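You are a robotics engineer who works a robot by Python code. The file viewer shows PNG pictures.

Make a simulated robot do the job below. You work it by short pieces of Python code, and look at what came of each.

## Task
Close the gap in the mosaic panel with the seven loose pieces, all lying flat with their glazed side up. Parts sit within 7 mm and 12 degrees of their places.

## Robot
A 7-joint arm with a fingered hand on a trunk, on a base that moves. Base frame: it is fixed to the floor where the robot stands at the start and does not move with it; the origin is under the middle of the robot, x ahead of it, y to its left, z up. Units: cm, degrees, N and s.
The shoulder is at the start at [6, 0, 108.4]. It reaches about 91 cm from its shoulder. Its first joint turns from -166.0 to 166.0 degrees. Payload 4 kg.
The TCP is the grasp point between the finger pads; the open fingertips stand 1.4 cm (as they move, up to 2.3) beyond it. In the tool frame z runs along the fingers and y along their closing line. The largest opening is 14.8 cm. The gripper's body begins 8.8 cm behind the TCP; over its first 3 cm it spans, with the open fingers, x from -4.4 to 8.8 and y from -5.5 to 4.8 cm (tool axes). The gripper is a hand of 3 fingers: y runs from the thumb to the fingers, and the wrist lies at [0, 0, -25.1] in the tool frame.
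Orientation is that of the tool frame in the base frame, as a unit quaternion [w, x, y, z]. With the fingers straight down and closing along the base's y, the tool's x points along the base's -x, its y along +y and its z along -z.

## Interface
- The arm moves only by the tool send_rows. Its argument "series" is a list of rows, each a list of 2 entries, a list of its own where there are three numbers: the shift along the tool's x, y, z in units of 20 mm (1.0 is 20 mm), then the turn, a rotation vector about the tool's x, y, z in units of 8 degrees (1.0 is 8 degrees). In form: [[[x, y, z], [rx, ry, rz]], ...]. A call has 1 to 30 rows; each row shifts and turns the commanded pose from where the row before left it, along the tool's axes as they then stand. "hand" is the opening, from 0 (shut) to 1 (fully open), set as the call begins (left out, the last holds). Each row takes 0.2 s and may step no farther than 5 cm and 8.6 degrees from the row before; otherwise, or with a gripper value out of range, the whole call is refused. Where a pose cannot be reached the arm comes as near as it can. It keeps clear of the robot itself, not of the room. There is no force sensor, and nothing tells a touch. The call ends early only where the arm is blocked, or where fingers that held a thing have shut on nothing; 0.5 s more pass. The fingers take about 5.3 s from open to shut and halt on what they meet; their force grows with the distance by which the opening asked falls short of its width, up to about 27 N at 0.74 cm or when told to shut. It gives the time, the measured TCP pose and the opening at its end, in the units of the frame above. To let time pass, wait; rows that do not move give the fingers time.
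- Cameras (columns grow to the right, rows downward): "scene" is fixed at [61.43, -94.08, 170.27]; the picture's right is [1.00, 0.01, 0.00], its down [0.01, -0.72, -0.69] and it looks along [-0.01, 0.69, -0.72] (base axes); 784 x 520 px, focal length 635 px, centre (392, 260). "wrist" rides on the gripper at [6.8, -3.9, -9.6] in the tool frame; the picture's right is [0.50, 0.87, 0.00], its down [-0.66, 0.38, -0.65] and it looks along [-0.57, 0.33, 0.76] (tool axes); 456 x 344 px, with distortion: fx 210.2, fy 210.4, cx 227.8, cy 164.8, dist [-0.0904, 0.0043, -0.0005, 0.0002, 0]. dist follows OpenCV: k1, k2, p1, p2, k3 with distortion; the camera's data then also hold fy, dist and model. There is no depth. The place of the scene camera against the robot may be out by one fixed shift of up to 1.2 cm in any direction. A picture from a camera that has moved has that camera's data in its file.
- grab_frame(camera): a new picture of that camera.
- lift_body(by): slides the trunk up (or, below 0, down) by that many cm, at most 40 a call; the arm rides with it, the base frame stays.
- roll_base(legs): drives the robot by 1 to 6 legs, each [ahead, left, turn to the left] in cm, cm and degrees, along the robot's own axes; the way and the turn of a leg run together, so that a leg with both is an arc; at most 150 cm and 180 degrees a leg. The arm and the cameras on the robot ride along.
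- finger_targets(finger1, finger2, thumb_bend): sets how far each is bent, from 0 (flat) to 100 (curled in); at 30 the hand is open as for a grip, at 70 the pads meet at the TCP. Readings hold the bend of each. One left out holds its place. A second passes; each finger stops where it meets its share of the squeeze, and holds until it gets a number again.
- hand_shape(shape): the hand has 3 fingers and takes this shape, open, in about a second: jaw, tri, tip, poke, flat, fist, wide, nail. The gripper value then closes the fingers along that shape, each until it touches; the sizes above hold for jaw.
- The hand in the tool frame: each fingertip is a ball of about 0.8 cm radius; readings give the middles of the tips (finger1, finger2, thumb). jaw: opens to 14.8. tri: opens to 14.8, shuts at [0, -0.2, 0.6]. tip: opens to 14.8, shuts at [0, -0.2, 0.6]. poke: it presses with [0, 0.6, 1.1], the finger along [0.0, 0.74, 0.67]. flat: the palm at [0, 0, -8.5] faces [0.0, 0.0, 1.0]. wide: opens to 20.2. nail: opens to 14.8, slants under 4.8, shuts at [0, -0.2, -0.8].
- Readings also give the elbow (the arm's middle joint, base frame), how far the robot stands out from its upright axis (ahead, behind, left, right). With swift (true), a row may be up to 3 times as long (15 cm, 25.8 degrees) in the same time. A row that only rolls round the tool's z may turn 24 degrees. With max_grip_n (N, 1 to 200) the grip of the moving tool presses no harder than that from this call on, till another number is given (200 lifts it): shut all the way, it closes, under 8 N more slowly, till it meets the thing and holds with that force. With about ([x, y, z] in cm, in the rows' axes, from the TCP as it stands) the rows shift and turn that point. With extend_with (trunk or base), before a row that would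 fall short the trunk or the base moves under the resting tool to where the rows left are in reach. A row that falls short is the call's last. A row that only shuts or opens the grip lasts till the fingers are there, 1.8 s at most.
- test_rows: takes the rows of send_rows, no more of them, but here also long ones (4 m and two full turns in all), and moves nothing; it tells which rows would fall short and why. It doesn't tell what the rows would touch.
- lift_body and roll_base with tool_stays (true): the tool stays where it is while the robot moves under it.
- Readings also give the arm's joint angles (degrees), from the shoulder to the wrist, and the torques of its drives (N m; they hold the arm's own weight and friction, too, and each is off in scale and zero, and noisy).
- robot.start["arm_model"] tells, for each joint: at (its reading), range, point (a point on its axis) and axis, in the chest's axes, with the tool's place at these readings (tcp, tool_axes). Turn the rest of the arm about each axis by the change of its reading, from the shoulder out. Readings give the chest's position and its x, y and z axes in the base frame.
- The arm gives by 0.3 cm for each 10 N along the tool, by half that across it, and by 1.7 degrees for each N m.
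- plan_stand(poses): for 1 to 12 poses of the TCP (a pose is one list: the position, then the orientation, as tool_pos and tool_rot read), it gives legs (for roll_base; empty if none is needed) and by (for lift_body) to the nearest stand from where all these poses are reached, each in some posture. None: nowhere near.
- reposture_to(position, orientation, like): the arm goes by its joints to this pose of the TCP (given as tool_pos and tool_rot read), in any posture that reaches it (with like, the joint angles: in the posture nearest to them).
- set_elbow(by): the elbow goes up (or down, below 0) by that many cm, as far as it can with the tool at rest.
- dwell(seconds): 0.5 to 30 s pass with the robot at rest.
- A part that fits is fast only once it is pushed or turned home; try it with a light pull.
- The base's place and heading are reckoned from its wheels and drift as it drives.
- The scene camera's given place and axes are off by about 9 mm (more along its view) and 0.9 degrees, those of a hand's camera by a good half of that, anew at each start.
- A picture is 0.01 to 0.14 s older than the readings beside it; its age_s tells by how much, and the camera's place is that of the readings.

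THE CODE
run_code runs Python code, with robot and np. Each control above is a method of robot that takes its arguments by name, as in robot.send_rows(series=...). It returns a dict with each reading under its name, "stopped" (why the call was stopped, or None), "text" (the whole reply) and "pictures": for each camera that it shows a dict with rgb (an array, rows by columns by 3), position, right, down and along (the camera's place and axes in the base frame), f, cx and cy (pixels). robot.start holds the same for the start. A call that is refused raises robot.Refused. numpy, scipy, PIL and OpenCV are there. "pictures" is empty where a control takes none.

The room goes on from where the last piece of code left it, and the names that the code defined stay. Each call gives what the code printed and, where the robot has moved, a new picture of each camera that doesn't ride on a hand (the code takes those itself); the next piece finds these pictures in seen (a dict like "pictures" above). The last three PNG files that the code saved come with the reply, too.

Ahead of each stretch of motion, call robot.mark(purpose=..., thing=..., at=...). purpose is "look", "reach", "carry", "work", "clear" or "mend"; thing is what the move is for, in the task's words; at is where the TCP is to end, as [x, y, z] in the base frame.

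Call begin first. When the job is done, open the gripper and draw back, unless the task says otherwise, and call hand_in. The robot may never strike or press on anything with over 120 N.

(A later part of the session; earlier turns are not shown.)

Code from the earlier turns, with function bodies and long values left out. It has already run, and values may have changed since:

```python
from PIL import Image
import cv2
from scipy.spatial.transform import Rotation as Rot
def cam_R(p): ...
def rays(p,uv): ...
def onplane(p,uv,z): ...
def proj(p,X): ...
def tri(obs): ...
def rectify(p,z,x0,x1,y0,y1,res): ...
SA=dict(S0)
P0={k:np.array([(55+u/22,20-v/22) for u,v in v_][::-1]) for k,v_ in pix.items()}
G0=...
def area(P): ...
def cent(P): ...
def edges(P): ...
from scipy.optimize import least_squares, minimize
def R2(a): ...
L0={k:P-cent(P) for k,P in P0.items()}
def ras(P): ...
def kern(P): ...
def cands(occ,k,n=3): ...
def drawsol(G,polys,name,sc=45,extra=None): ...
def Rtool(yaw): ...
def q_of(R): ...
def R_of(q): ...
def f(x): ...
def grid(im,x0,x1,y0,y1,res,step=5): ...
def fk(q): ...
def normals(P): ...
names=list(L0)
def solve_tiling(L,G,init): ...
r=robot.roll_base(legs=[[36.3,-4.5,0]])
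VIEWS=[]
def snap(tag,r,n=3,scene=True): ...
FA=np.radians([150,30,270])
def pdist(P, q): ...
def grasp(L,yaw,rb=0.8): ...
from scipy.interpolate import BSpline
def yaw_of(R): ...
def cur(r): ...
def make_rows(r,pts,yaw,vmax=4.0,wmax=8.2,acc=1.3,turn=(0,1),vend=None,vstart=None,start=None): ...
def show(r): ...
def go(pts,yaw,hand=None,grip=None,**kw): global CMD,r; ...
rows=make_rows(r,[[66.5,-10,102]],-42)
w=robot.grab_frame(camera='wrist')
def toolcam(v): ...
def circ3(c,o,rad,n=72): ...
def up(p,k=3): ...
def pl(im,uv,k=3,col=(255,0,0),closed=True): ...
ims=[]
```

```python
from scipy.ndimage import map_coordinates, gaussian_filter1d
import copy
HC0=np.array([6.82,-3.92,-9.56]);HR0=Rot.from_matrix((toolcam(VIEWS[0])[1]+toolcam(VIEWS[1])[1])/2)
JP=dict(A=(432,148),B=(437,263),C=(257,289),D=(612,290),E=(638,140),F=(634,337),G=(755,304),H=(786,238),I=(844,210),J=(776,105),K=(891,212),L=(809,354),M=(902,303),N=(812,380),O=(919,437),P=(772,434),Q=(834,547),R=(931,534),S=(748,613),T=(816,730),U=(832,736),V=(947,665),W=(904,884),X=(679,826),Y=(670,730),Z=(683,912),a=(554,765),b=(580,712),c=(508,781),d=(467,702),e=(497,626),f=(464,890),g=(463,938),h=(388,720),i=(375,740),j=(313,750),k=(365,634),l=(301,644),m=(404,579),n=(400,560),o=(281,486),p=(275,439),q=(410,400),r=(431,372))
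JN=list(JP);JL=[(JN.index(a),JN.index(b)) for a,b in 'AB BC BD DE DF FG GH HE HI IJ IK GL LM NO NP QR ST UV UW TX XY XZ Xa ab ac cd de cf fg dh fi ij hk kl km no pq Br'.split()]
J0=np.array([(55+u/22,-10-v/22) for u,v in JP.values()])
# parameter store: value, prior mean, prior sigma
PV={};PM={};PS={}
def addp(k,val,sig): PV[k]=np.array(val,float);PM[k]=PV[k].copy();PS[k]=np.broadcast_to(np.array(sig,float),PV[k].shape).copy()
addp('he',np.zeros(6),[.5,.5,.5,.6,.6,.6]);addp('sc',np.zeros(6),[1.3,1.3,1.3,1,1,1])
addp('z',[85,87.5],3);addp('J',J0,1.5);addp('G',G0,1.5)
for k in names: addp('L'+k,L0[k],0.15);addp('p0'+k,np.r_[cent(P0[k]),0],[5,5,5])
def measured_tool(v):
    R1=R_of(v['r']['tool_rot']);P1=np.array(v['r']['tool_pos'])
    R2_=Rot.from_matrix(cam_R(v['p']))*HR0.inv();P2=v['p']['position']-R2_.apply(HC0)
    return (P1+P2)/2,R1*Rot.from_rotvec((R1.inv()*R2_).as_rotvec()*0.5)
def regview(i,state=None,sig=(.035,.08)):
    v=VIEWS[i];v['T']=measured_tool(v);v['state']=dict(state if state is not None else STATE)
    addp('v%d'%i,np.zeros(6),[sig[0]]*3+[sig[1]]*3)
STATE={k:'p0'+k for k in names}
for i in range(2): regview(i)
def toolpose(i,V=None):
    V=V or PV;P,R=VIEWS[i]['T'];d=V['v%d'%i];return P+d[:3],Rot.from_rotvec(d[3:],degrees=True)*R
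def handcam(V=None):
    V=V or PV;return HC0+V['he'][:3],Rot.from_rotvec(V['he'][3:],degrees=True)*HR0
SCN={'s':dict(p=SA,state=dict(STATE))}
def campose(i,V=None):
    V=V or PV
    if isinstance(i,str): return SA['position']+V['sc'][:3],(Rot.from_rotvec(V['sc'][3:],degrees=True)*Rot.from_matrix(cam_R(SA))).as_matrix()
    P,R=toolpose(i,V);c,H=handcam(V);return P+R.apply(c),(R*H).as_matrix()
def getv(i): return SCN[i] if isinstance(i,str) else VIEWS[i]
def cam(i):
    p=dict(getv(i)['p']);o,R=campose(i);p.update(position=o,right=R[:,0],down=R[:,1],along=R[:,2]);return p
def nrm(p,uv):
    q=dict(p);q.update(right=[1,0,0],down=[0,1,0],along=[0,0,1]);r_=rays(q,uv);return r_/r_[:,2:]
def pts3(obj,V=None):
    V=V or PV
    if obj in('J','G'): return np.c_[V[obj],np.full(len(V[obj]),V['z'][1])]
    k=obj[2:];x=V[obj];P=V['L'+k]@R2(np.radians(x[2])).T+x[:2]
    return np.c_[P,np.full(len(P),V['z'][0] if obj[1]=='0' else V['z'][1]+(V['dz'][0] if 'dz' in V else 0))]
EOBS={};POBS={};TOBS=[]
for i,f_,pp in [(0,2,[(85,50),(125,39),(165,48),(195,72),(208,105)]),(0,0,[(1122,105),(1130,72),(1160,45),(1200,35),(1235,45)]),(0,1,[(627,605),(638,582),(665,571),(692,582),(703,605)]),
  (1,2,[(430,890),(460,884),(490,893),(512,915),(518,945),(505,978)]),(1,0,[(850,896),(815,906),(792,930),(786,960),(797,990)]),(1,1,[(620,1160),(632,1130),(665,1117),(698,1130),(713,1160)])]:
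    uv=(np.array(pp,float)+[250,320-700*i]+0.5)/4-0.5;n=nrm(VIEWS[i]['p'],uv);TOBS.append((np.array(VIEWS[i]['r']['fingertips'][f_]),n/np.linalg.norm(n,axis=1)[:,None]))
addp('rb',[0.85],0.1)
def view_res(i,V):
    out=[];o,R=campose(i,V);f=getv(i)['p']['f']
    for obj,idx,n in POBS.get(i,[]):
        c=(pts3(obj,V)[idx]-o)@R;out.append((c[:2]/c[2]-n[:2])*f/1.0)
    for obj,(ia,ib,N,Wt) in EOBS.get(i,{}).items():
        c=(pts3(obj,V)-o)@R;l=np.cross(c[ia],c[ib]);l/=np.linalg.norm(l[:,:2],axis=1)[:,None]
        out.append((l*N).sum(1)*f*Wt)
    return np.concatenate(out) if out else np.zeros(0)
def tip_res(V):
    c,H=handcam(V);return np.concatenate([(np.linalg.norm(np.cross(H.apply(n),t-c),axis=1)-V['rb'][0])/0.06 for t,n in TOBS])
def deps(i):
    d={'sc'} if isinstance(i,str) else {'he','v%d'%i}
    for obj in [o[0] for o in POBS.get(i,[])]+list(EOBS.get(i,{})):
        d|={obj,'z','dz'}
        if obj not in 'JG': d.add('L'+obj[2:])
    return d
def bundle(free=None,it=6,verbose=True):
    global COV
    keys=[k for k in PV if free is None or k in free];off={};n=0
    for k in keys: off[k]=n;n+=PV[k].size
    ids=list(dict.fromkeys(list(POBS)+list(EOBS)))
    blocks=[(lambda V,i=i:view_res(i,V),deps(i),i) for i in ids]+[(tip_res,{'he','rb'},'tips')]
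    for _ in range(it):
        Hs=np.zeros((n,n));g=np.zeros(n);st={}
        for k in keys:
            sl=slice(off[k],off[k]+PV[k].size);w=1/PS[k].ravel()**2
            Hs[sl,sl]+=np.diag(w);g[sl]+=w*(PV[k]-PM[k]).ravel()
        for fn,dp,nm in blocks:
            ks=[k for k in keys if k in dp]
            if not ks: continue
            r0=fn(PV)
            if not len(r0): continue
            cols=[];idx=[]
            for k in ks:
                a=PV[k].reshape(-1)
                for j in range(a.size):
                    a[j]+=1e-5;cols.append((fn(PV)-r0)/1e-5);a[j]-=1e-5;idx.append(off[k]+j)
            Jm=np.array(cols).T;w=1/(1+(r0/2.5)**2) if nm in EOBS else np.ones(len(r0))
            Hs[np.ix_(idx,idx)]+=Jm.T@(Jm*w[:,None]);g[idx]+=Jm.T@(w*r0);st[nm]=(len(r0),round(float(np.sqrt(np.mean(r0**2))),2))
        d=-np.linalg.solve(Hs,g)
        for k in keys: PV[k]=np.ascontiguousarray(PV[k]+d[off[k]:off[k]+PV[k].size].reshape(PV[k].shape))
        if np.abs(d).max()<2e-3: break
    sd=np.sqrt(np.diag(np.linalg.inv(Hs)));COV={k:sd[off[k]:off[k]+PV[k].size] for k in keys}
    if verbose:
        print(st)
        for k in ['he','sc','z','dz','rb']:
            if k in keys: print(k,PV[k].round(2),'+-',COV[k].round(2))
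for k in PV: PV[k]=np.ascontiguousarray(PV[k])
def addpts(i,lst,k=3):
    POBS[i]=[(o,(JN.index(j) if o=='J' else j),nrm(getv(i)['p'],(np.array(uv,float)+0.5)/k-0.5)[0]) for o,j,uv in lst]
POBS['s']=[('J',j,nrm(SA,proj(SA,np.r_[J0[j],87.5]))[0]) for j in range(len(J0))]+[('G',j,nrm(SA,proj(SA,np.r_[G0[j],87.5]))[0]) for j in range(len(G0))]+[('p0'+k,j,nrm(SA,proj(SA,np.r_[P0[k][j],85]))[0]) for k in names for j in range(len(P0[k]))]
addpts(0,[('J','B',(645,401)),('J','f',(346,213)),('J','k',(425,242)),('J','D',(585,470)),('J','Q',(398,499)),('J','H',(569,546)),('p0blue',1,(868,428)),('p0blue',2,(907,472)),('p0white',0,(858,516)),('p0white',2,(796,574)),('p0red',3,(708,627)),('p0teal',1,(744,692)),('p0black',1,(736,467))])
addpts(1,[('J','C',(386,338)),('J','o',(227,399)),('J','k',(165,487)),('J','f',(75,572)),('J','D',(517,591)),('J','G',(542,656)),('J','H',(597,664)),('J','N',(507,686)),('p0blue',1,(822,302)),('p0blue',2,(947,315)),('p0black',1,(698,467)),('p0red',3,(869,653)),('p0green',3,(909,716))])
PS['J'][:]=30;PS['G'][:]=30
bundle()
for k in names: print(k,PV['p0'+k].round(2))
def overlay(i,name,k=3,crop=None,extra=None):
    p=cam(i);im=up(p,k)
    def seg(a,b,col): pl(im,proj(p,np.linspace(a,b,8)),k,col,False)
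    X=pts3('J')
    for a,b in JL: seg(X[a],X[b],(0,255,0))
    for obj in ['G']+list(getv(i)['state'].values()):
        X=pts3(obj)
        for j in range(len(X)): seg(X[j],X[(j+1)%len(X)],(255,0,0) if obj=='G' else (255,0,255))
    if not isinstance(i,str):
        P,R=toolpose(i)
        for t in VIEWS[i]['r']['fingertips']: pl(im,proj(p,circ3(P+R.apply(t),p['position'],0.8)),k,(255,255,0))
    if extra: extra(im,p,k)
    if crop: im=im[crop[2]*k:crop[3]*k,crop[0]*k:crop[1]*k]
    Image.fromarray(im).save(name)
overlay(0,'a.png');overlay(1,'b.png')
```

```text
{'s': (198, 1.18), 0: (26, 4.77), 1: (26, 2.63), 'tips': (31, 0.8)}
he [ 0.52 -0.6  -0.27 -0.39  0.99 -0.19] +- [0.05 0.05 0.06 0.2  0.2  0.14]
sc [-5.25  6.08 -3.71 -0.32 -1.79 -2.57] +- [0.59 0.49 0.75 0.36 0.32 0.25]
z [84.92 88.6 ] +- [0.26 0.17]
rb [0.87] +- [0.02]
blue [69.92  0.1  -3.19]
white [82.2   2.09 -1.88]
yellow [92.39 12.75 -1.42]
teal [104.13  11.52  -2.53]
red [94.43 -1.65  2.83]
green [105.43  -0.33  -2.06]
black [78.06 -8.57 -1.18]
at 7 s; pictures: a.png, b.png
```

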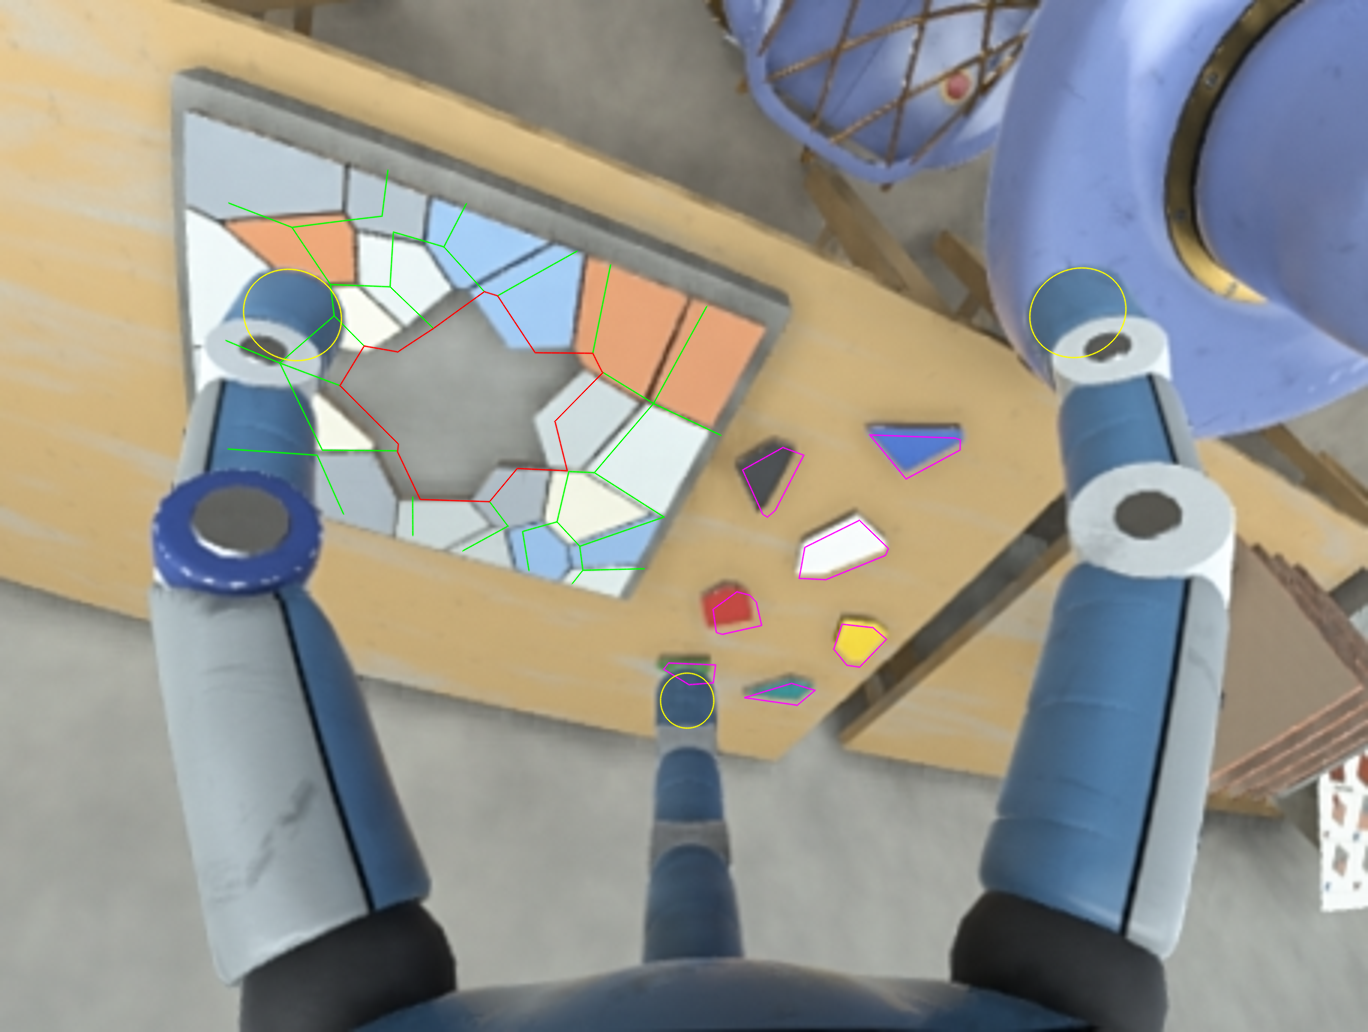

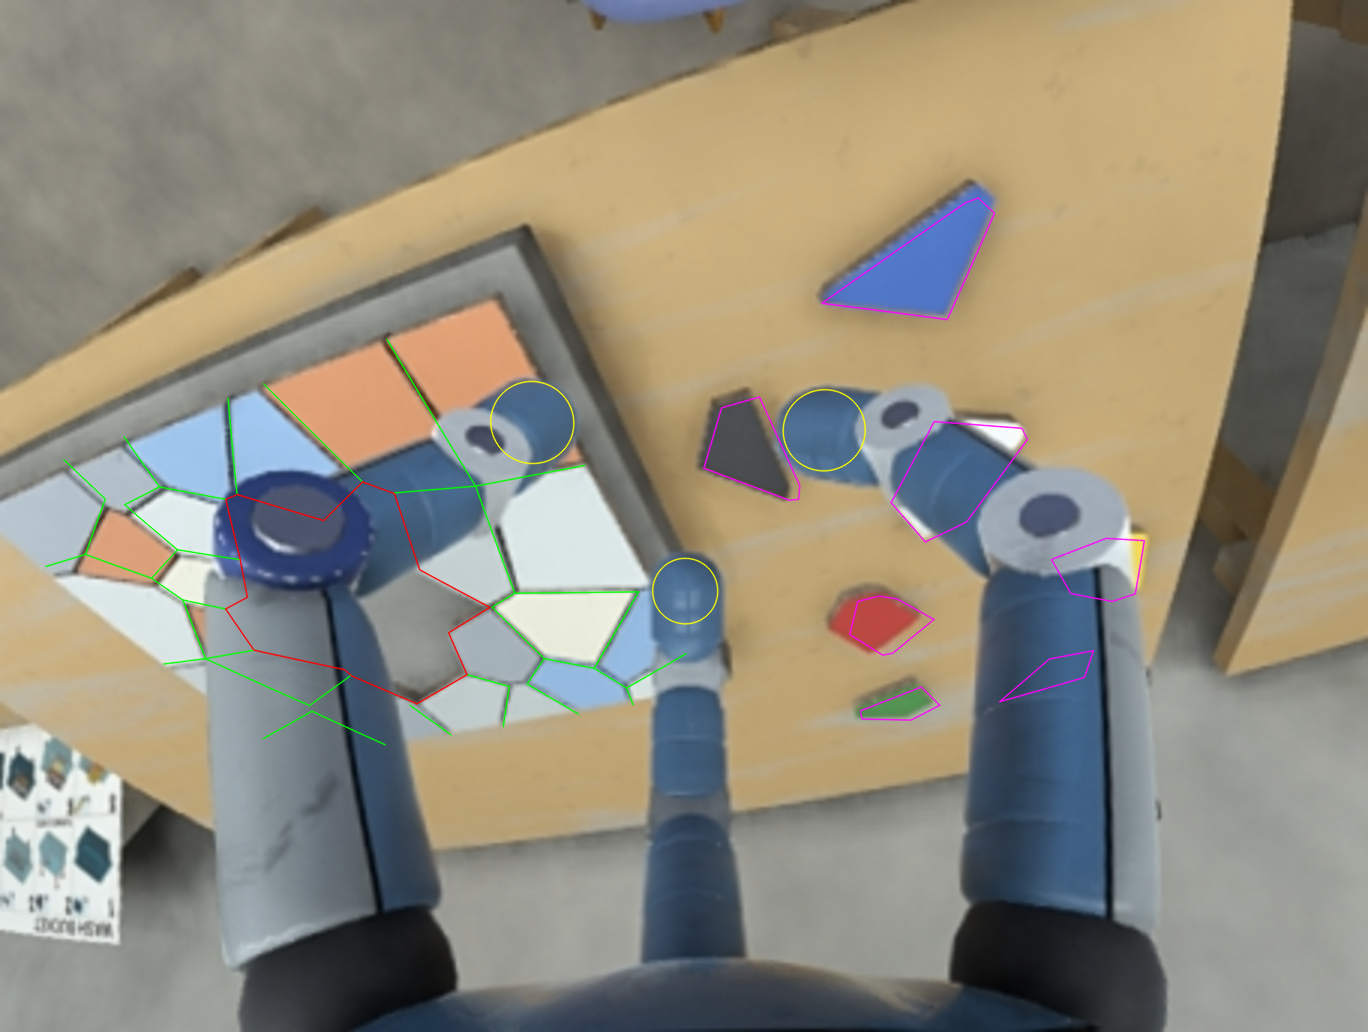

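```python
for k in PV: PV[k]=np.ascontiguousarray(PM[k].copy())
addpts(0,[('J','B',(645,401)),('J','i',(346,213)),('J','f',(225,222)),('J','k',(425,242)),('J','D',(585,470)),('J','Q',(398,499)),('J','H',(569,546)),('p0blue',1,(868,428)),('p0blue',2,(907,472)),('p0white',0,(858,516)),('p0white',2,(796,574)),('p0red',4,(707,626)),('p0teal',1,(744,692)),('p0black',1,(736,467))])
addpts(1,[('J','C',(386,338)),('J','o',(227,399)),('J','k',(165,487)),('J','f',(75,572)),('J','D',(517,591)),('J','G',(542,656)),('J','H',(597,664)),('J','N',(507,686)),('p0blue',1,(822,302)),('p0blue',2,(947,315)),('p0black',1,(698,467)),('p0red',4,(867,653)),('p0green',3,(909,716))])
bundle()
def fmask(i):
    m=np.zeros(getv(i)['p']['rgb'].shape[:2],np.uint8)
    if isinstance(i,str):
        if 'mask' in SCN[i]: m=SCN[i]['mask']
        return m
    p=cam(i);P,R=toolpose(i)
    for t in VIEWS[i]['r']['fingertips']:
        t=np.array(t);rt=np.hypot(*t[:2]);d=t[:2]/rt
        # rough chain: base, middle joint, last joint, tip
        a=np.clip((rt-3.2)/5,-0.5,1)
        ch=[(3.6,-9.0,1.25),(4.75+0.15+1.6*a*abs(a),-3.6-0.5*a,1.45),(4.3+3.2*a,-0.9-0.3*a,1.25),(rt,t[2],1.1)]
        cs=[proj(p,circ3(P+R.apply(np.r_[d*q,z]),p['position'],w,24)) for q,z,w in np.concatenate([np.linspace(ch[j],ch[j+1],8) for j in range(3)])]
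        for c in cs:
            c=c[c[:,0]>-900]
            if len(c)>2: cv2.fillConvexPoly(m,cv2.convexHull(c.astype(np.int32)),1)
    m[314:]=1;m[:3]=1;m[:,:3]=1;m[:,-3:]=1
    if 'heldpts' in VIEWS[i]:
        hm=np.zeros_like(m);cv2.fillConvexPoly(hm,cv2.convexHull(proj(p,P+R.apply(VIEWS[i]['heldpts'])).astype(np.int32)),1);m|=cv2.dilate(hm,np.ones((9,9),np.uint8))
    return m
def exm(i):
    def f(im,p,k):
        m=cv2.resize(fmask(i),None,fx=k,fy=k,interpolation=cv2.INTER_NEAREST);im[m>0]=(im[m>0]*0.75).astype(np.uint8)
    return f
overlay(0,'a.png',extra=exm(0));overlay(1,'b.png',extra=exm(1))
Image.fromarray(up(VIEWS[1]['p'],10)[500:1750,2250:3450]).save('c.png')
```

```text
{'s': (198, 0.12), 0: (28, 0.32), 1: (26, 0.37), 'tips': (31, 0.54)}
he [ 0.67 -0.61 -0.12 -0.59  0.2  -0.1 ] +- [0.04 0.05 0.06 0.19 0.19 0.14]
sc [-0.26  0.41  0.16  0.04  0.21 -0.76] +- [0.61 0.49 0.79 0.35 0.32 0.24]
z [84.86 87.92] +- [0.26 0.18]
rb [0.87] +- [0.02]
at 7 s; pictures: a.png, b.png, c.png
```

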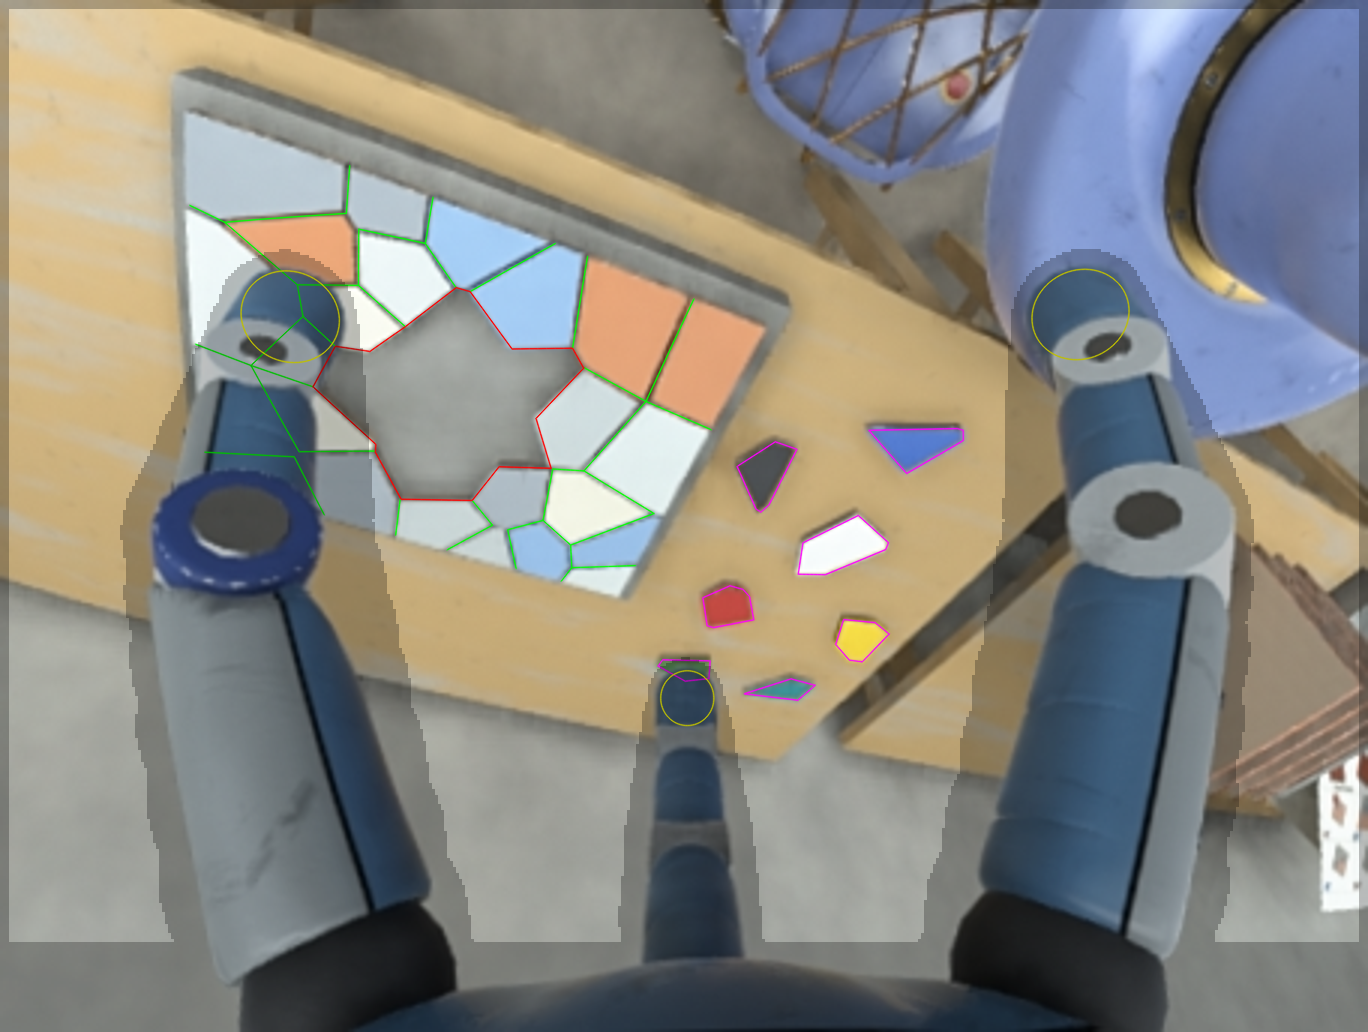

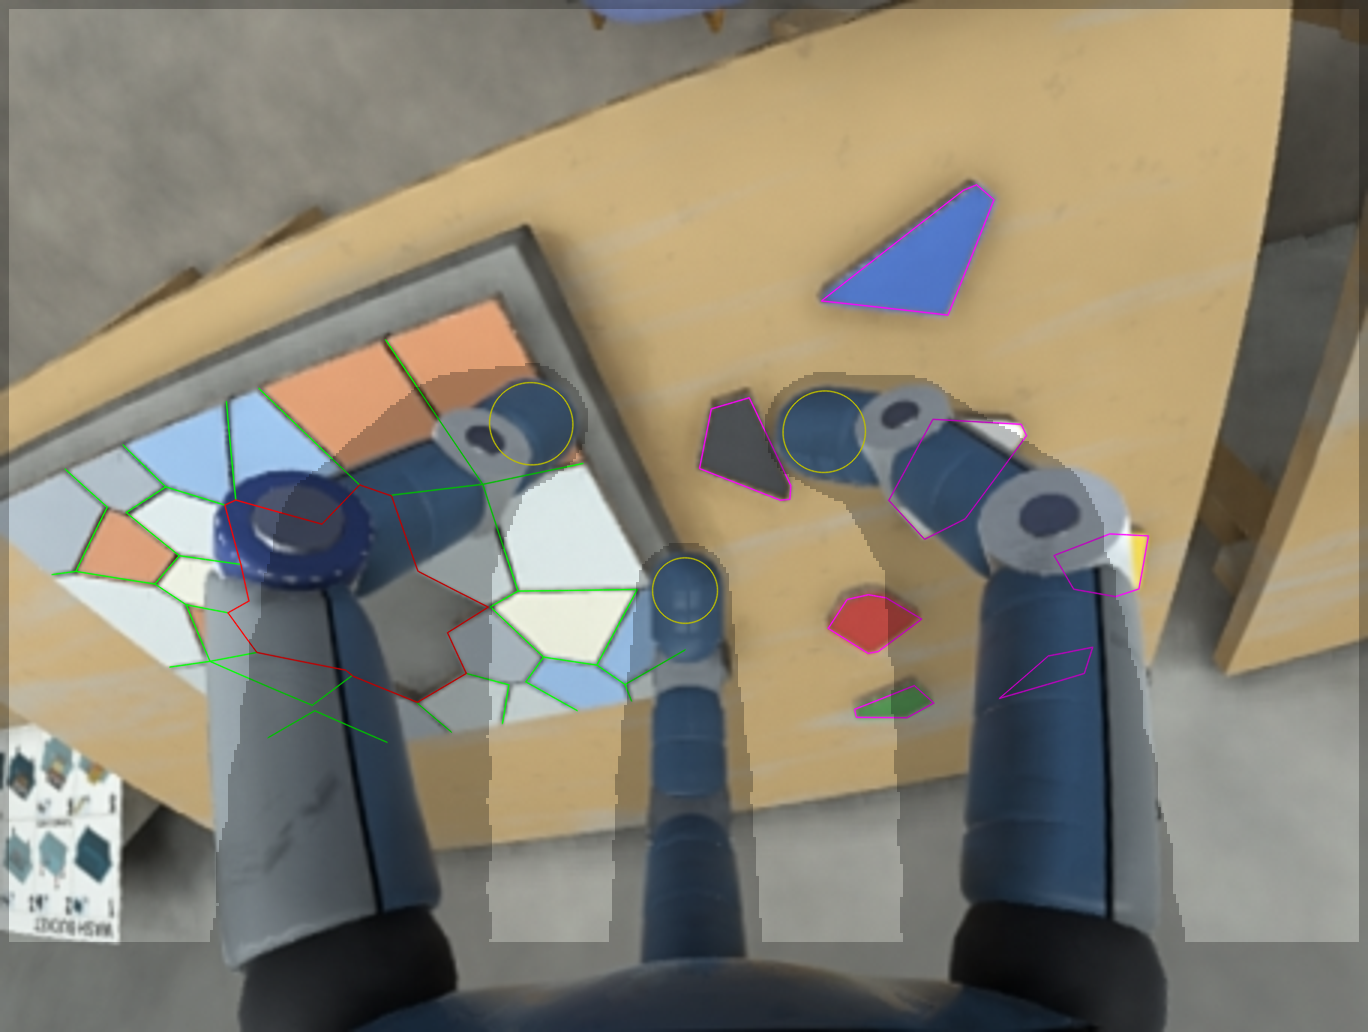

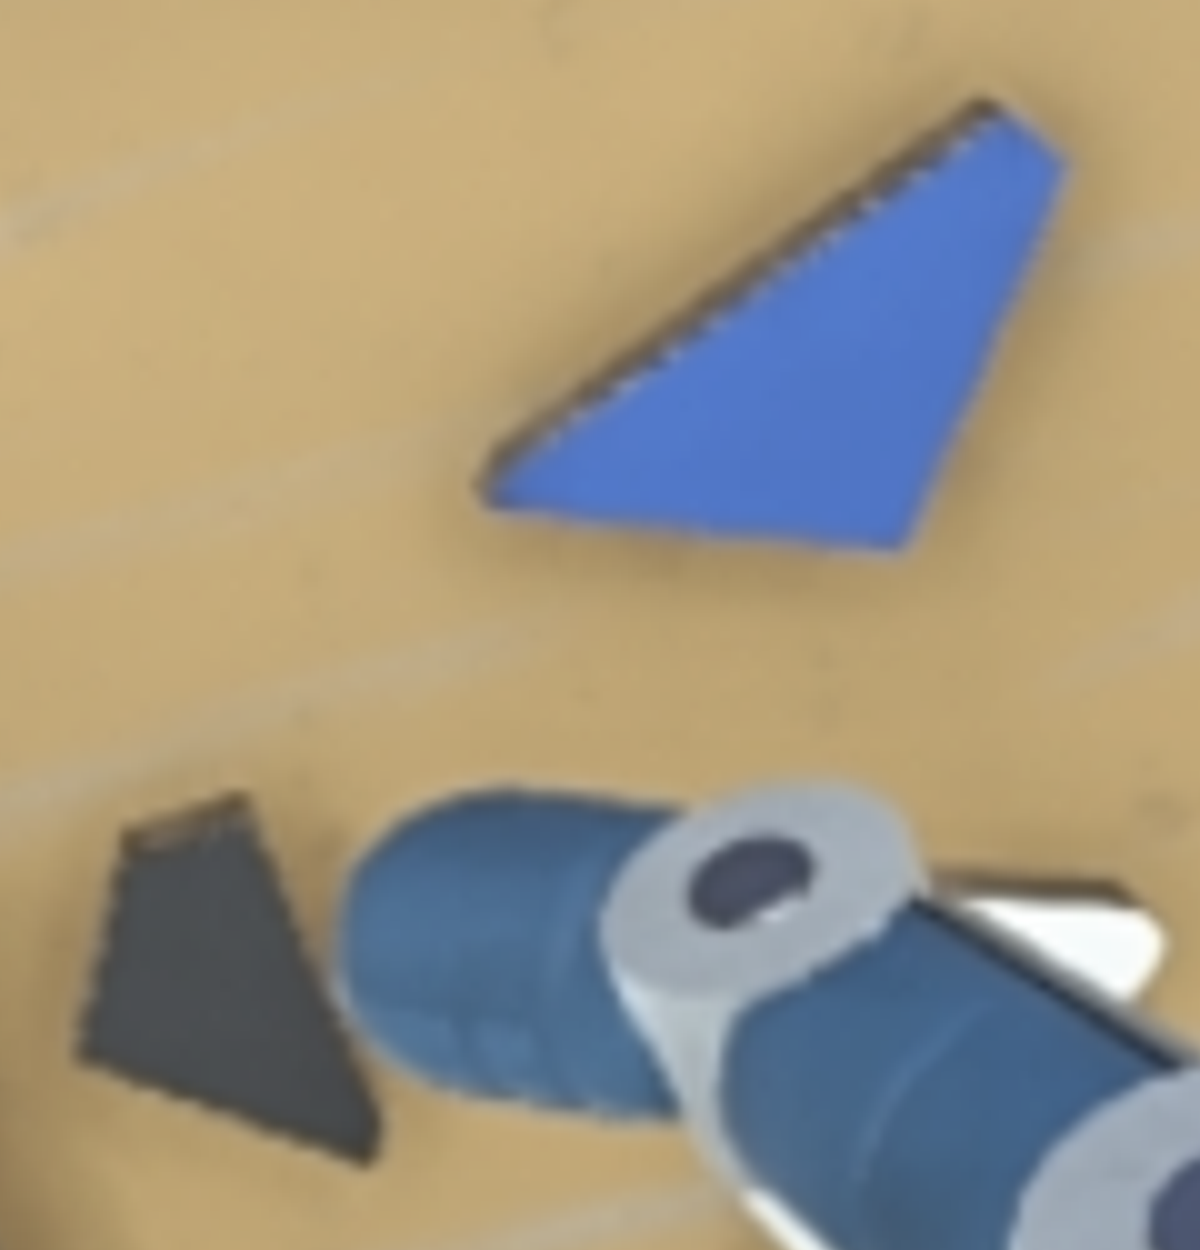

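```python
DTH=np.array([0,0,0.36])
def grasp(L,yaw,rb=0.8):
    D=np.c_[np.cos(FA+np.radians(yaw)),np.sin(FA+np.radians(yaw))]
    o=least_squares(lambda x:[pdist(L,x[:2]+(x[2]+e)*d)[0]-rb for d,e in zip(D,DTH)],[*cent(L),3.2])
    c=o.x[:2];r=o.x[2];T=c+(r+DTH)[:,None]*D;I=[pdist(L,t) for t in T]
    N=np.array([(t-i[1])/rb for t,i in zip(T,I)]);C=np.array([i[1] for i in I])
    ang=np.degrees(np.arctan2(D[:,0]*N[:,1]-D[:,1]*N[:,0],(D*N).sum(1)))
    def fr(z):
        U=C-z;return np.abs(np.degrees(np.arctan2(U[:,0]*N[:,1]-U[:,1]*N[:,0],(U*N).sum(1)))).max()
    m=minimize(lambda z:fr(z+c),[0.1,0.1],method='Nelder-Mead')
    return dict(yaw=yaw,c=c,r=r,ang=ang,fr=m.fun,edge=[int(i[2]) for i in I],marg=min(i[3] for i in I),tips=T)
def glist(k,yaws):
    P=pts3(STATE[k])[:,:2]
    for yaw in yaws:
        g=grasp(P,yaw);print('  ',yaw,g['c'].round(2),round(g['r'],2),g['ang'].round(0),round(g['fr'],1),g['edge'],round(g['marg'],2))
glist('blue',range(-70,-52,2))
g=grasp(pts3('p0blue')[:,:2],-63)
go([[g['c'][0]-0.3,g['c'][1]-1,95],[*g['c'],89.3]],-63)
v=snap('over blue',r);regview(2);overlay(2,'a.png')
```

```text
-70 [7.044e+01 7.000e-02] 2.63 [-9. 22. 11.] 11.0 [2, 1, 0] 2.01
   -68 [70.43  0.11] 2.62 [-11.  20.   9.] 8.2 [2, 1, 0] 2.12
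   -66 [70.42  0.14] 2.61 [-13.  18.   7.] 5.4 [2, 1, 0] 2.23
   -64 [70.4   0.17] 2.61 [-15.  16.   5.] 2.6 [2, 1, 0] 2.34
   -62 [70.39  0.21] 2.6 [-17.  14.   3.] 0.3 [2, 1, 0] 2.27
   -60 [70.38  0.24] 2.61 [-19.  12.   1.] 3.1 [2, 1, 0] 2.16
   -58 [70.36  0.27] 2.61 [-21.  10.  -1.] 6.0 [2, 1, 0] 2.04
   -56 [70.35  0.31] 2.62 [-23.   8.  -3.] 8.8 [2, 1, 0] 1.93
   -54 [70.33  0.34] 2.63 [-25.   6.  -5.] 11.6 [2, 1, 0] 1.81
8 rows; aim [70.4   0.19 89.3 ] -63
t 9.0 stop None pos [70.32  0.45 89.37] yaw -62.77 lean [0.22 0.14] w 5.66 bend [55.0, 55.0, 55.0] 
 tips [[3.14, 1.83, 0.66], [-3.16, 1.79, 0.61], [0.02, -3.62, 0.63]] 
 q [-8.0, 21.9, 2.2, 141.0, -2.7, 17.0, -15.3] tau [0.14, -9.75, 0.32, -2.71, 0.0, -0.05, -0.12] 
 chest [35.6, -4.31, 114.24] elbow [57.4, -2.02, 144.27]
view 2 over blue [array([63.72,  4.67, 98.65]), array([63.72,  4.67, 98.65]), array([63.72,  4.67, 98.65])]
at 9 s; pictures: scene, w.png, a.png
```

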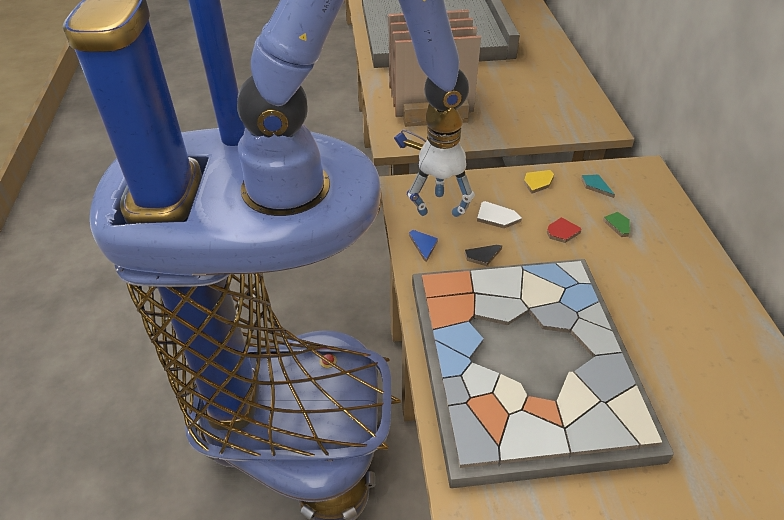

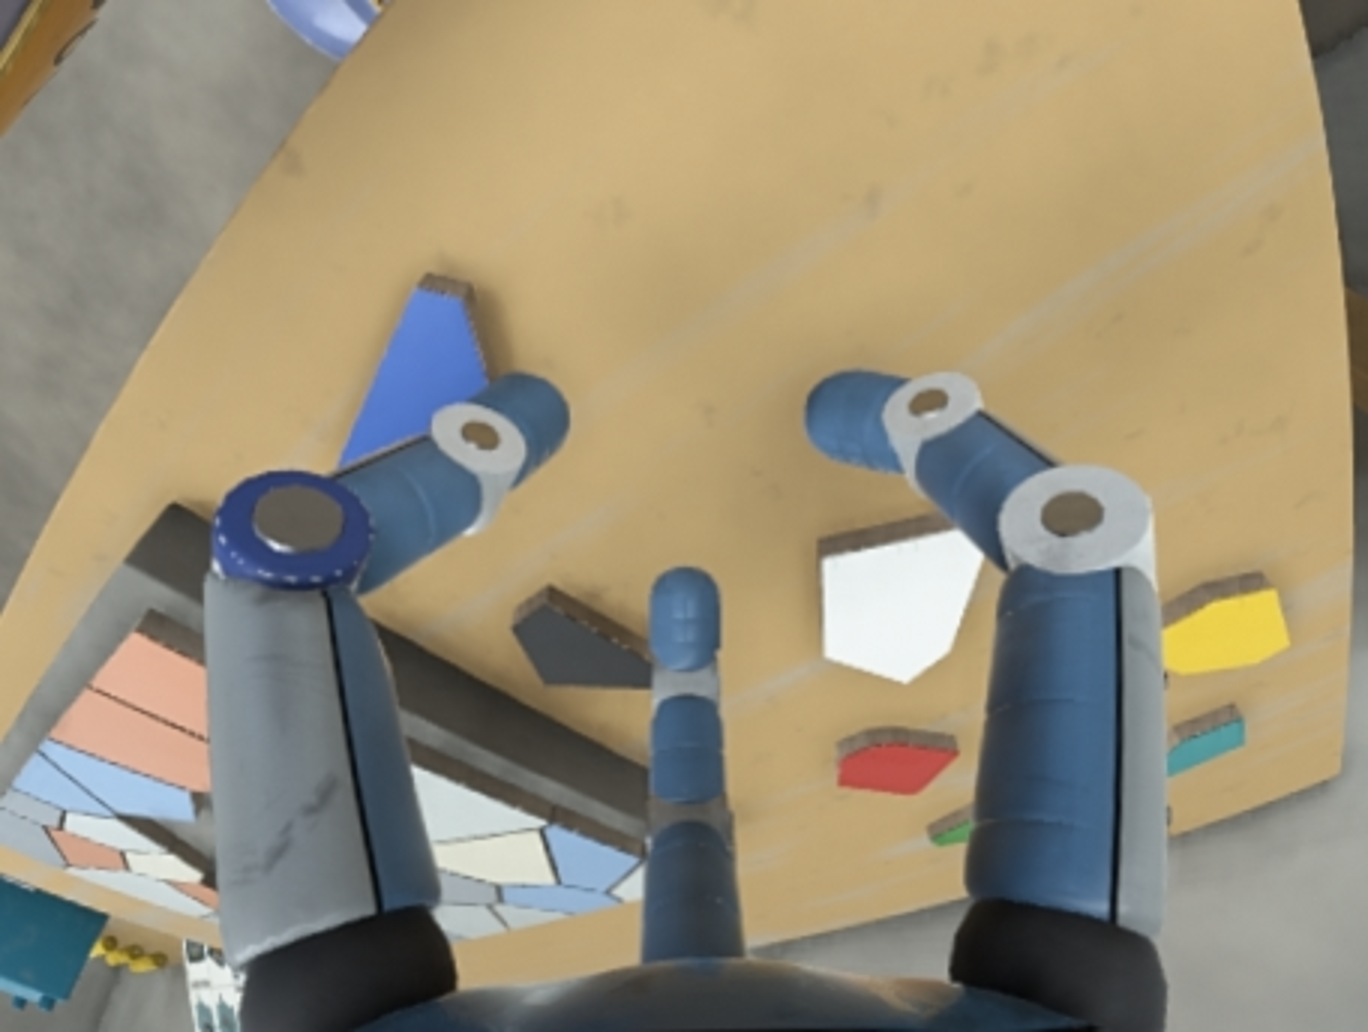

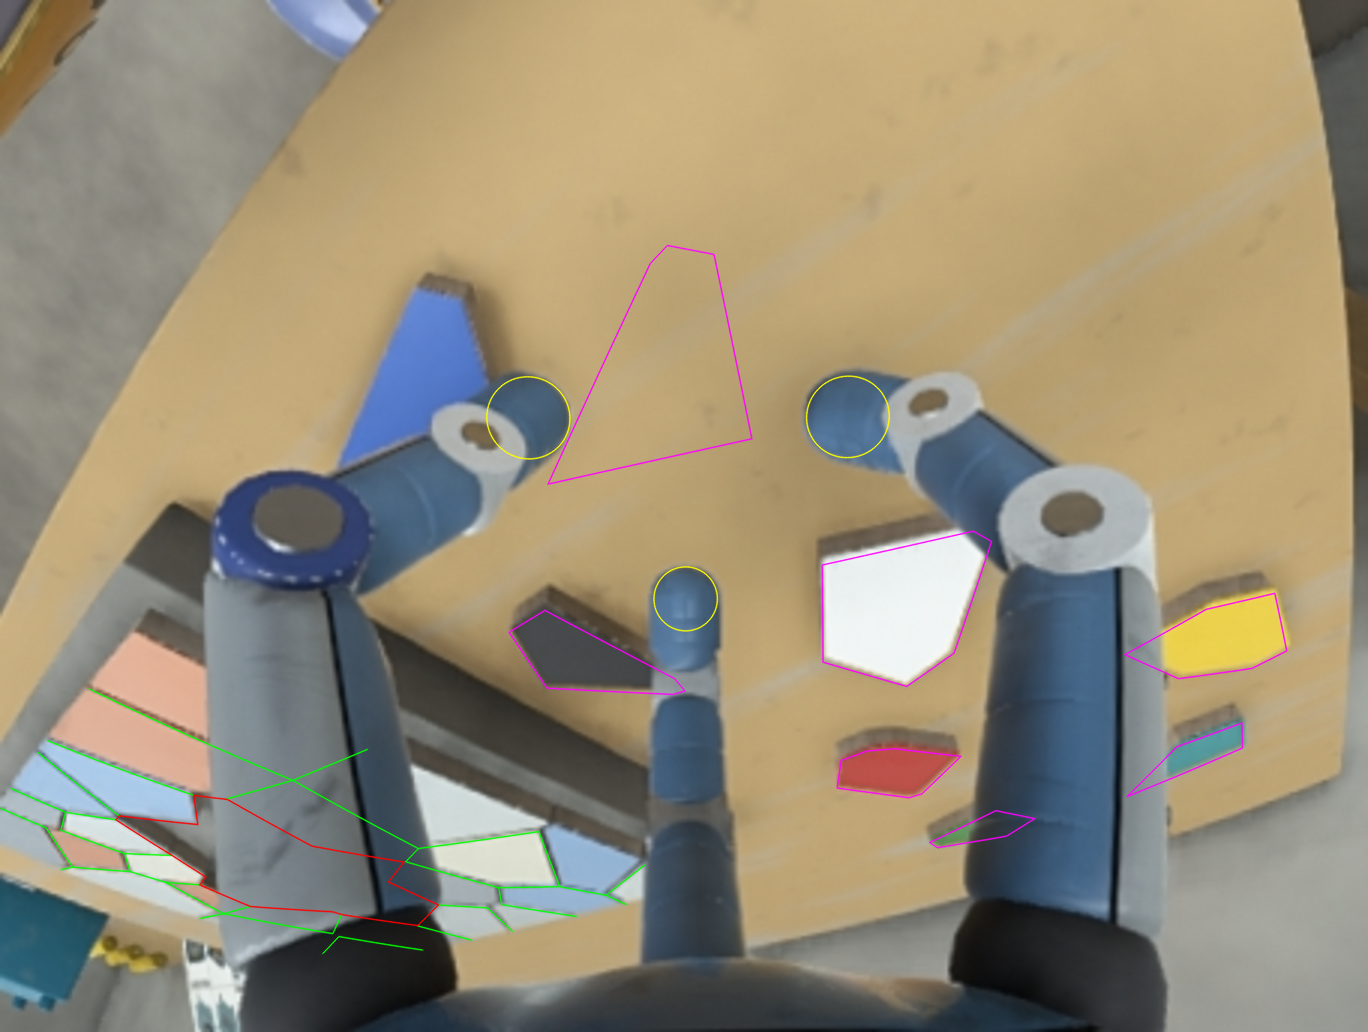

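```python
def samp(img,uv): return np.stack([map_coordinates(img[...,c],[uv[...,1],uv[...,0]],order=1,mode='nearest') for c in range(3)],-1)
def edge_meas(p,img,mask,a,b,kind,inside=None,rng=2.5,ref=None,trim=2.0):
    e=proj(p,[a,b])
    if (e<-900).any(): return None
    ln=np.linalg.norm(e[1]-e[0])
    if ln<2*trim+2.5: return None
    t=np.linspace(trim/ln,1-trim/ln,int(ln-2*trim)+1);X=a+np.outer(t,b-a);uv=proj(p,X)
    tg=proj(p,X+(b-a)*1e-3)-uv;tg/=np.linalg.norm(tg,axis=1)[:,None];n=np.c_[tg[:,1],-tg[:,0]]
    if inside is not None and ((proj(p,X[len(X)//2]+inside*0.1)[0]-uv[len(X)//2])@n[len(X)//2])>0: n=-n   # n points outward
    H,W=mask.shape;ok=np.ones(len(uv),bool)
    for o_ in (-2,0,2):
        q=np.round(uv+n*o_).astype(int);ok&=(q[:,0]>=0)&(q[:,0]<W)&(q[:,1]>=0)&(q[:,1]<H)
        ok[ok]&=mask[q[ok,1],q[ok,0]]==0
    if ok.sum()<3: return None
    uv=uv[ok];n=n[ok];t=t[ok]
    ss=np.arange(-rng-2,rng+2.01,0.25);Pr=samp(img,uv[:,None,:]+ss[None,:,None]*n[:,None,:])
    offs=np.full(len(uv),np.nan);win=np.abs(ss)<=rng
    for j in range(len(uv)):
        nb=np.abs(t-t[j])*ln<1.6;pr=Pr[nb].mean(0)
        if kind=='line':
            y=gaussian_filter1d(pr@[.3,.59,.11],1.0);m=np.where(win,y,1e9).argmin()
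            if not(win[m-1] and win[m+1]): continue
            lo=max(0,m-12);hi=min(len(y),m+13);yl=y[lo:m].max();yr=y[m:hi].max()
            if min(yl,yr)-y[m]<18: continue
            hl=(yl+y[m])/2;hr=(yr+y[m])/2;i1=m
            while y[i1]<hl:i1-=1
            i2=m
            while y[i2]<hr:i2+=1
            offs[j]=(np.interp(hl,[y[i1+1],y[i1]],[ss[i1+1],ss[i1]])+np.interp(hr,[y[i2-1],y[i2]],[ss[i2-1],ss[i2]]))/2
        else:
            cin=pr[:4].mean(0)
            if ref is not None and np.linalg.norm(cin-ref)>38: continue
            dd=pr-cin;Y=dd@[.3,.59,.11];Cc=dd-Y[:,None];ft=np.c_[Y*1.7,Cc*0.5]
            d=np.linalg.norm(ft,axis=1);th=np.nonzero(d>min(35,max(14,0.4*d.max())))[0]
            if not len(th): continue
            i0=th[0];top=d[i0:i0+7].max();i1=np.nonzero(d>=top/2)[0][0]
            if i1==0 or not win[i1] or top<22: continue
            offs[j]=np.interp(top/2,[d[i1-1],d[i1]],[ss[i1-1],ss[i1]])
    ok=np.isfinite(offs)
    if ok.sum()<3 or ok.mean()<0.4: return None
    g=ok&(np.abs(offs-np.nanmedian(offs))<max(1.5,rng*0.7))
    for _ in range(3):
        if g.sum()<3: return None
        c=np.polyfit(t[g],offs[g],1);rs=offs-np.polyval(c,t);g=ok&(np.abs(rs)<max(0.3,2.5*np.median(np.abs(rs[g]))*1.48))
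    if g.sum()<3 or rs[g].std()>0.5: return None
    tm,sd=t[g].mean(),t[g].std();tt=np.array([tm-sd,tm+sd])
    u2=proj(p,a+np.outer(tt,b-a))+np.polyval(c,tt)[:,None]*np.c_[np.interp(tt,t,n[:,0]),np.interp(tt,t,n[:,1])]
    return u2,1/np.sqrt(0.2**2+0.5**2/g.sum())
def poly_meas(p,img,mask,X,rng,gap=False,skip=()):
    out=[];Nn=normals(X[:,:2]);ref=None
    if not gap:
        m=np.zeros_like(mask);uv=proj(p,X.mean(0)+(X-X.mean(0))*0.7)
        if (uv<-900).any(): return out
        cv2.fillPoly(m,[np.round(uv).astype(np.int32)],1);m=(m>0)&(mask==0)
        if m.sum()<15: return out
        ref=np.median(img[m],axis=0)
    for j in range(len(X)):
        if j in skip: continue
        e=edge_meas(p,img,mask,X[j],X[(j+1)%len(X)],'edge',np.r_[Nn[j],0]*(1 if gap else -1),rng,ref)
        if e is not None: out.append((j,(j+1)%len(X),e[0],e[1]*(0.6 if gap else 0.8)))
    return out
def pack(p,l): return (np.repeat([e[0] for e in l],2),np.repeat([e[1] for e in l],2),nrm(p,np.concatenate([e[2] for e in l])),np.repeat([e[3] for e in l],2))
def measure(i,rng=2.0):
    p=cam(i);img=p['rgb'].astype(float);mask=fmask(i);E={}
    X=pts3('J');l=[]
    for a,b in JL:
        e=edge_meas(p,img,mask,X[a],X[b],'line',rng=rng+1,trim=3)
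        if e is not None: l.append((a,b,*e))
    if l:E['J']=pack(p,l)
    for obj in ['G']+list(getv(i)['state'].values()):
        l=poly_meas(p,img,mask,pts3(obj),rng,gap=obj=='G')
        if l:E[obj]=pack(p,l)
    EOBS[i]=E
def fmask(i):
    m=np.zeros(getv(i)['p']['rgb'].shape[:2],np.uint8)
    if isinstance(i,str): return SCN[i].get('mask',m)
    p=cam(i);P,R=toolpose(i)
    for t in VIEWS[i]['r']['fingertips']:
        t=np.array(t);rt=np.hypot(*t[:2]);d=t[:2]/rt
        ch=[(3.75,-8.5,1.0),(np.interp(rt,[2,3.15,3.6,5,8.2],[4.9,5.2,5.45,6,6.3]),-4.0,1.25),(np.interp(rt,[2,3.15,3.6,8.2],[3.4,4.3,4.7,7.7]),-1.1,1.2),(rt,t[2],1.03)]
        cs=[proj(p,circ3(P+R.apply(np.r_[d*q,z]),p['position'],w,24)) for q,z,w in np.concatenate([np.linspace(ch[j],ch[j+1],8) for j in range(3)])]
        for c in cs:
            c=c[c[:,0]>-900]
            if len(c)>2: cv2.fillConvexPoly(m,cv2.convexHull(c.astype(np.int32)),1)
    m[314:]=1;m[:3]=1;m[:,:3]=1;m[:,-3:]=1
    if VIEWS[i].get('heldpts') is not None:
        hm=np.zeros_like(m);cv2.fillConvexPoly(hm,cv2.convexHull(proj(p,P+R.apply(VIEWS[i]['heldpts'])).astype(np.int32)),1);m|=cv2.dilate(hm,np.ones((9,9),np.uint8))
    return m
# colour search of a loose piece in a scene picture
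REFC={k:samp(SA['rgb'].astype(float),proj(SA,np.r_[cent(P0[k]),85]))[0] for k in names}
def find_scene(k,rgb,z=None,near=None,span=12):
    p=cam('s');p['rgb']=rgb;z=z or PV['z'][0];c=PV[STATE[k]][:2] if near is None else near;res=12
    im=rectify(p,z,c[0]-span,c[0]+span,c[1]-span,c[1]+span,res).astype(float)
    sc=np.clip(1-np.linalg.norm(im-REFC[k],axis=2)/50,-1,0.6).astype(np.float32);best=None
    for a in np.arange(-180,180,1.5):
        m=np.zeros((141,141),np.uint8);Q=PV['L'+k]@R2(np.radians(a)).T*[1,-1]*res+70
        cv2.fillPoly(m,[np.round(Q*16).astype(np.int32)],1,shift=4)
        _,mx,_,loc=cv2.minMaxLoc(cv2.matchTemplate(sc,m.astype(np.float32),cv2.TM_CCORR))
        if best is None or mx/m.sum()>best[0]: best=(mx/m.sum(),np.array([c[0]-span+(loc[0]+70)/res,c[1]+span-(loc[1]+70)/res,a]))
    return best
# blue has four corners
Lb=PV['Lblue'];d1=Lb[0]-Lb[1];d2=Lb[4]-Lb[3];tt=np.linalg.solve(np.c_[d1,-d2],Lb[3]-Lb[1]);addp('Lblue',np.vstack([Lb[1]+d1*tt[0],Lb[1:4]]),0.15)
POBS.clear()
for k in ['J','G']: addp(k,PV[k],0.6)
for k in names:
    b=find_scene(k,seen['scene']['rgb']);print(k,PV['p0'+k].round(2),round(b[0],2),b[1].round(2))
    if k=='blue': addp('q0blue',b[1],5)
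STATE['blue']='q0blue';VIEWS[2]['state']=dict(STATE)
SCN['s2']=dict(p=dict(SA,rgb=seen['scene']['rgb']),state={'blue':'q0blue'})
for it in range(3):
    for i in ['s','s2',0,1,2]: measure(i,3 if it==0 else 2)
    EOBS['s2']={k:v for k,v in EOBS['s2'].items() if k=='q0blue'}
    bundle(verbose=it==2)
for i in range(3): print(i,PV['v%d'%i].round(2))
print(PV['q0blue'])
overlay(2,'a.png',extra=exm(2));overlay('s','b.png',k=4,crop=(400,690,160,480))
```

```text
blue [ 6.984e+01 -3.000e-02 -3.700e-01] 0.36 [ 67.26  -6.11 -10.5 ]
white [82.42  1.96 -1.02] 0.33 [82.42  1.87 -1.5 ]
yellow [92.56 12.96 -0.75] 0.5 [92.56 13.04 -3.  ]
teal [104.62  11.59  -0.89] 0.46 [104.54  11.59   0.  ]
red [94.81 -2.62 -0.83] 0.54 [94.81 -2.62  1.5 ]
green [106.31  -0.76  -0.18] 0.57 [106.23  -0.84   1.5 ]
black [78.46 -9.16 -0.85] 0.53 [78.46 -9.41  1.5 ]
{'s': (162, 0.8), 's2': (6, 1.28), 0: (122, 0.99), 1: (94, 0.85), 2: (98, 1.1), 'tips': (31, 0.57)}
he [ 0.63 -0.63 -0.14 -0.66  0.36 -0.17] +- [0.03 0.03 0.05 0.05 0.06 0.09]
sc [ 0.21 -0.03 -0.32  0.33  0.36 -0.6 ] +- [0.19 0.12 0.21 0.07 0.08 0.1 ]
z [84.71 87.79] +- [0.06 0.06]
rb [0.87] +- [0.02]
0 [ 0.    0.   -0.01  0.09  0.03 -0.01]
1 [-0.03  0.02  0.01  0.02  0.04 -0.06]
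2 [ 0.02 -0.02  0.   -0.08  0.04  0.08]
[67.20054537 -6.01428589 -8.5167179 ]
at 9 s; pictures: a.png, b.png
```

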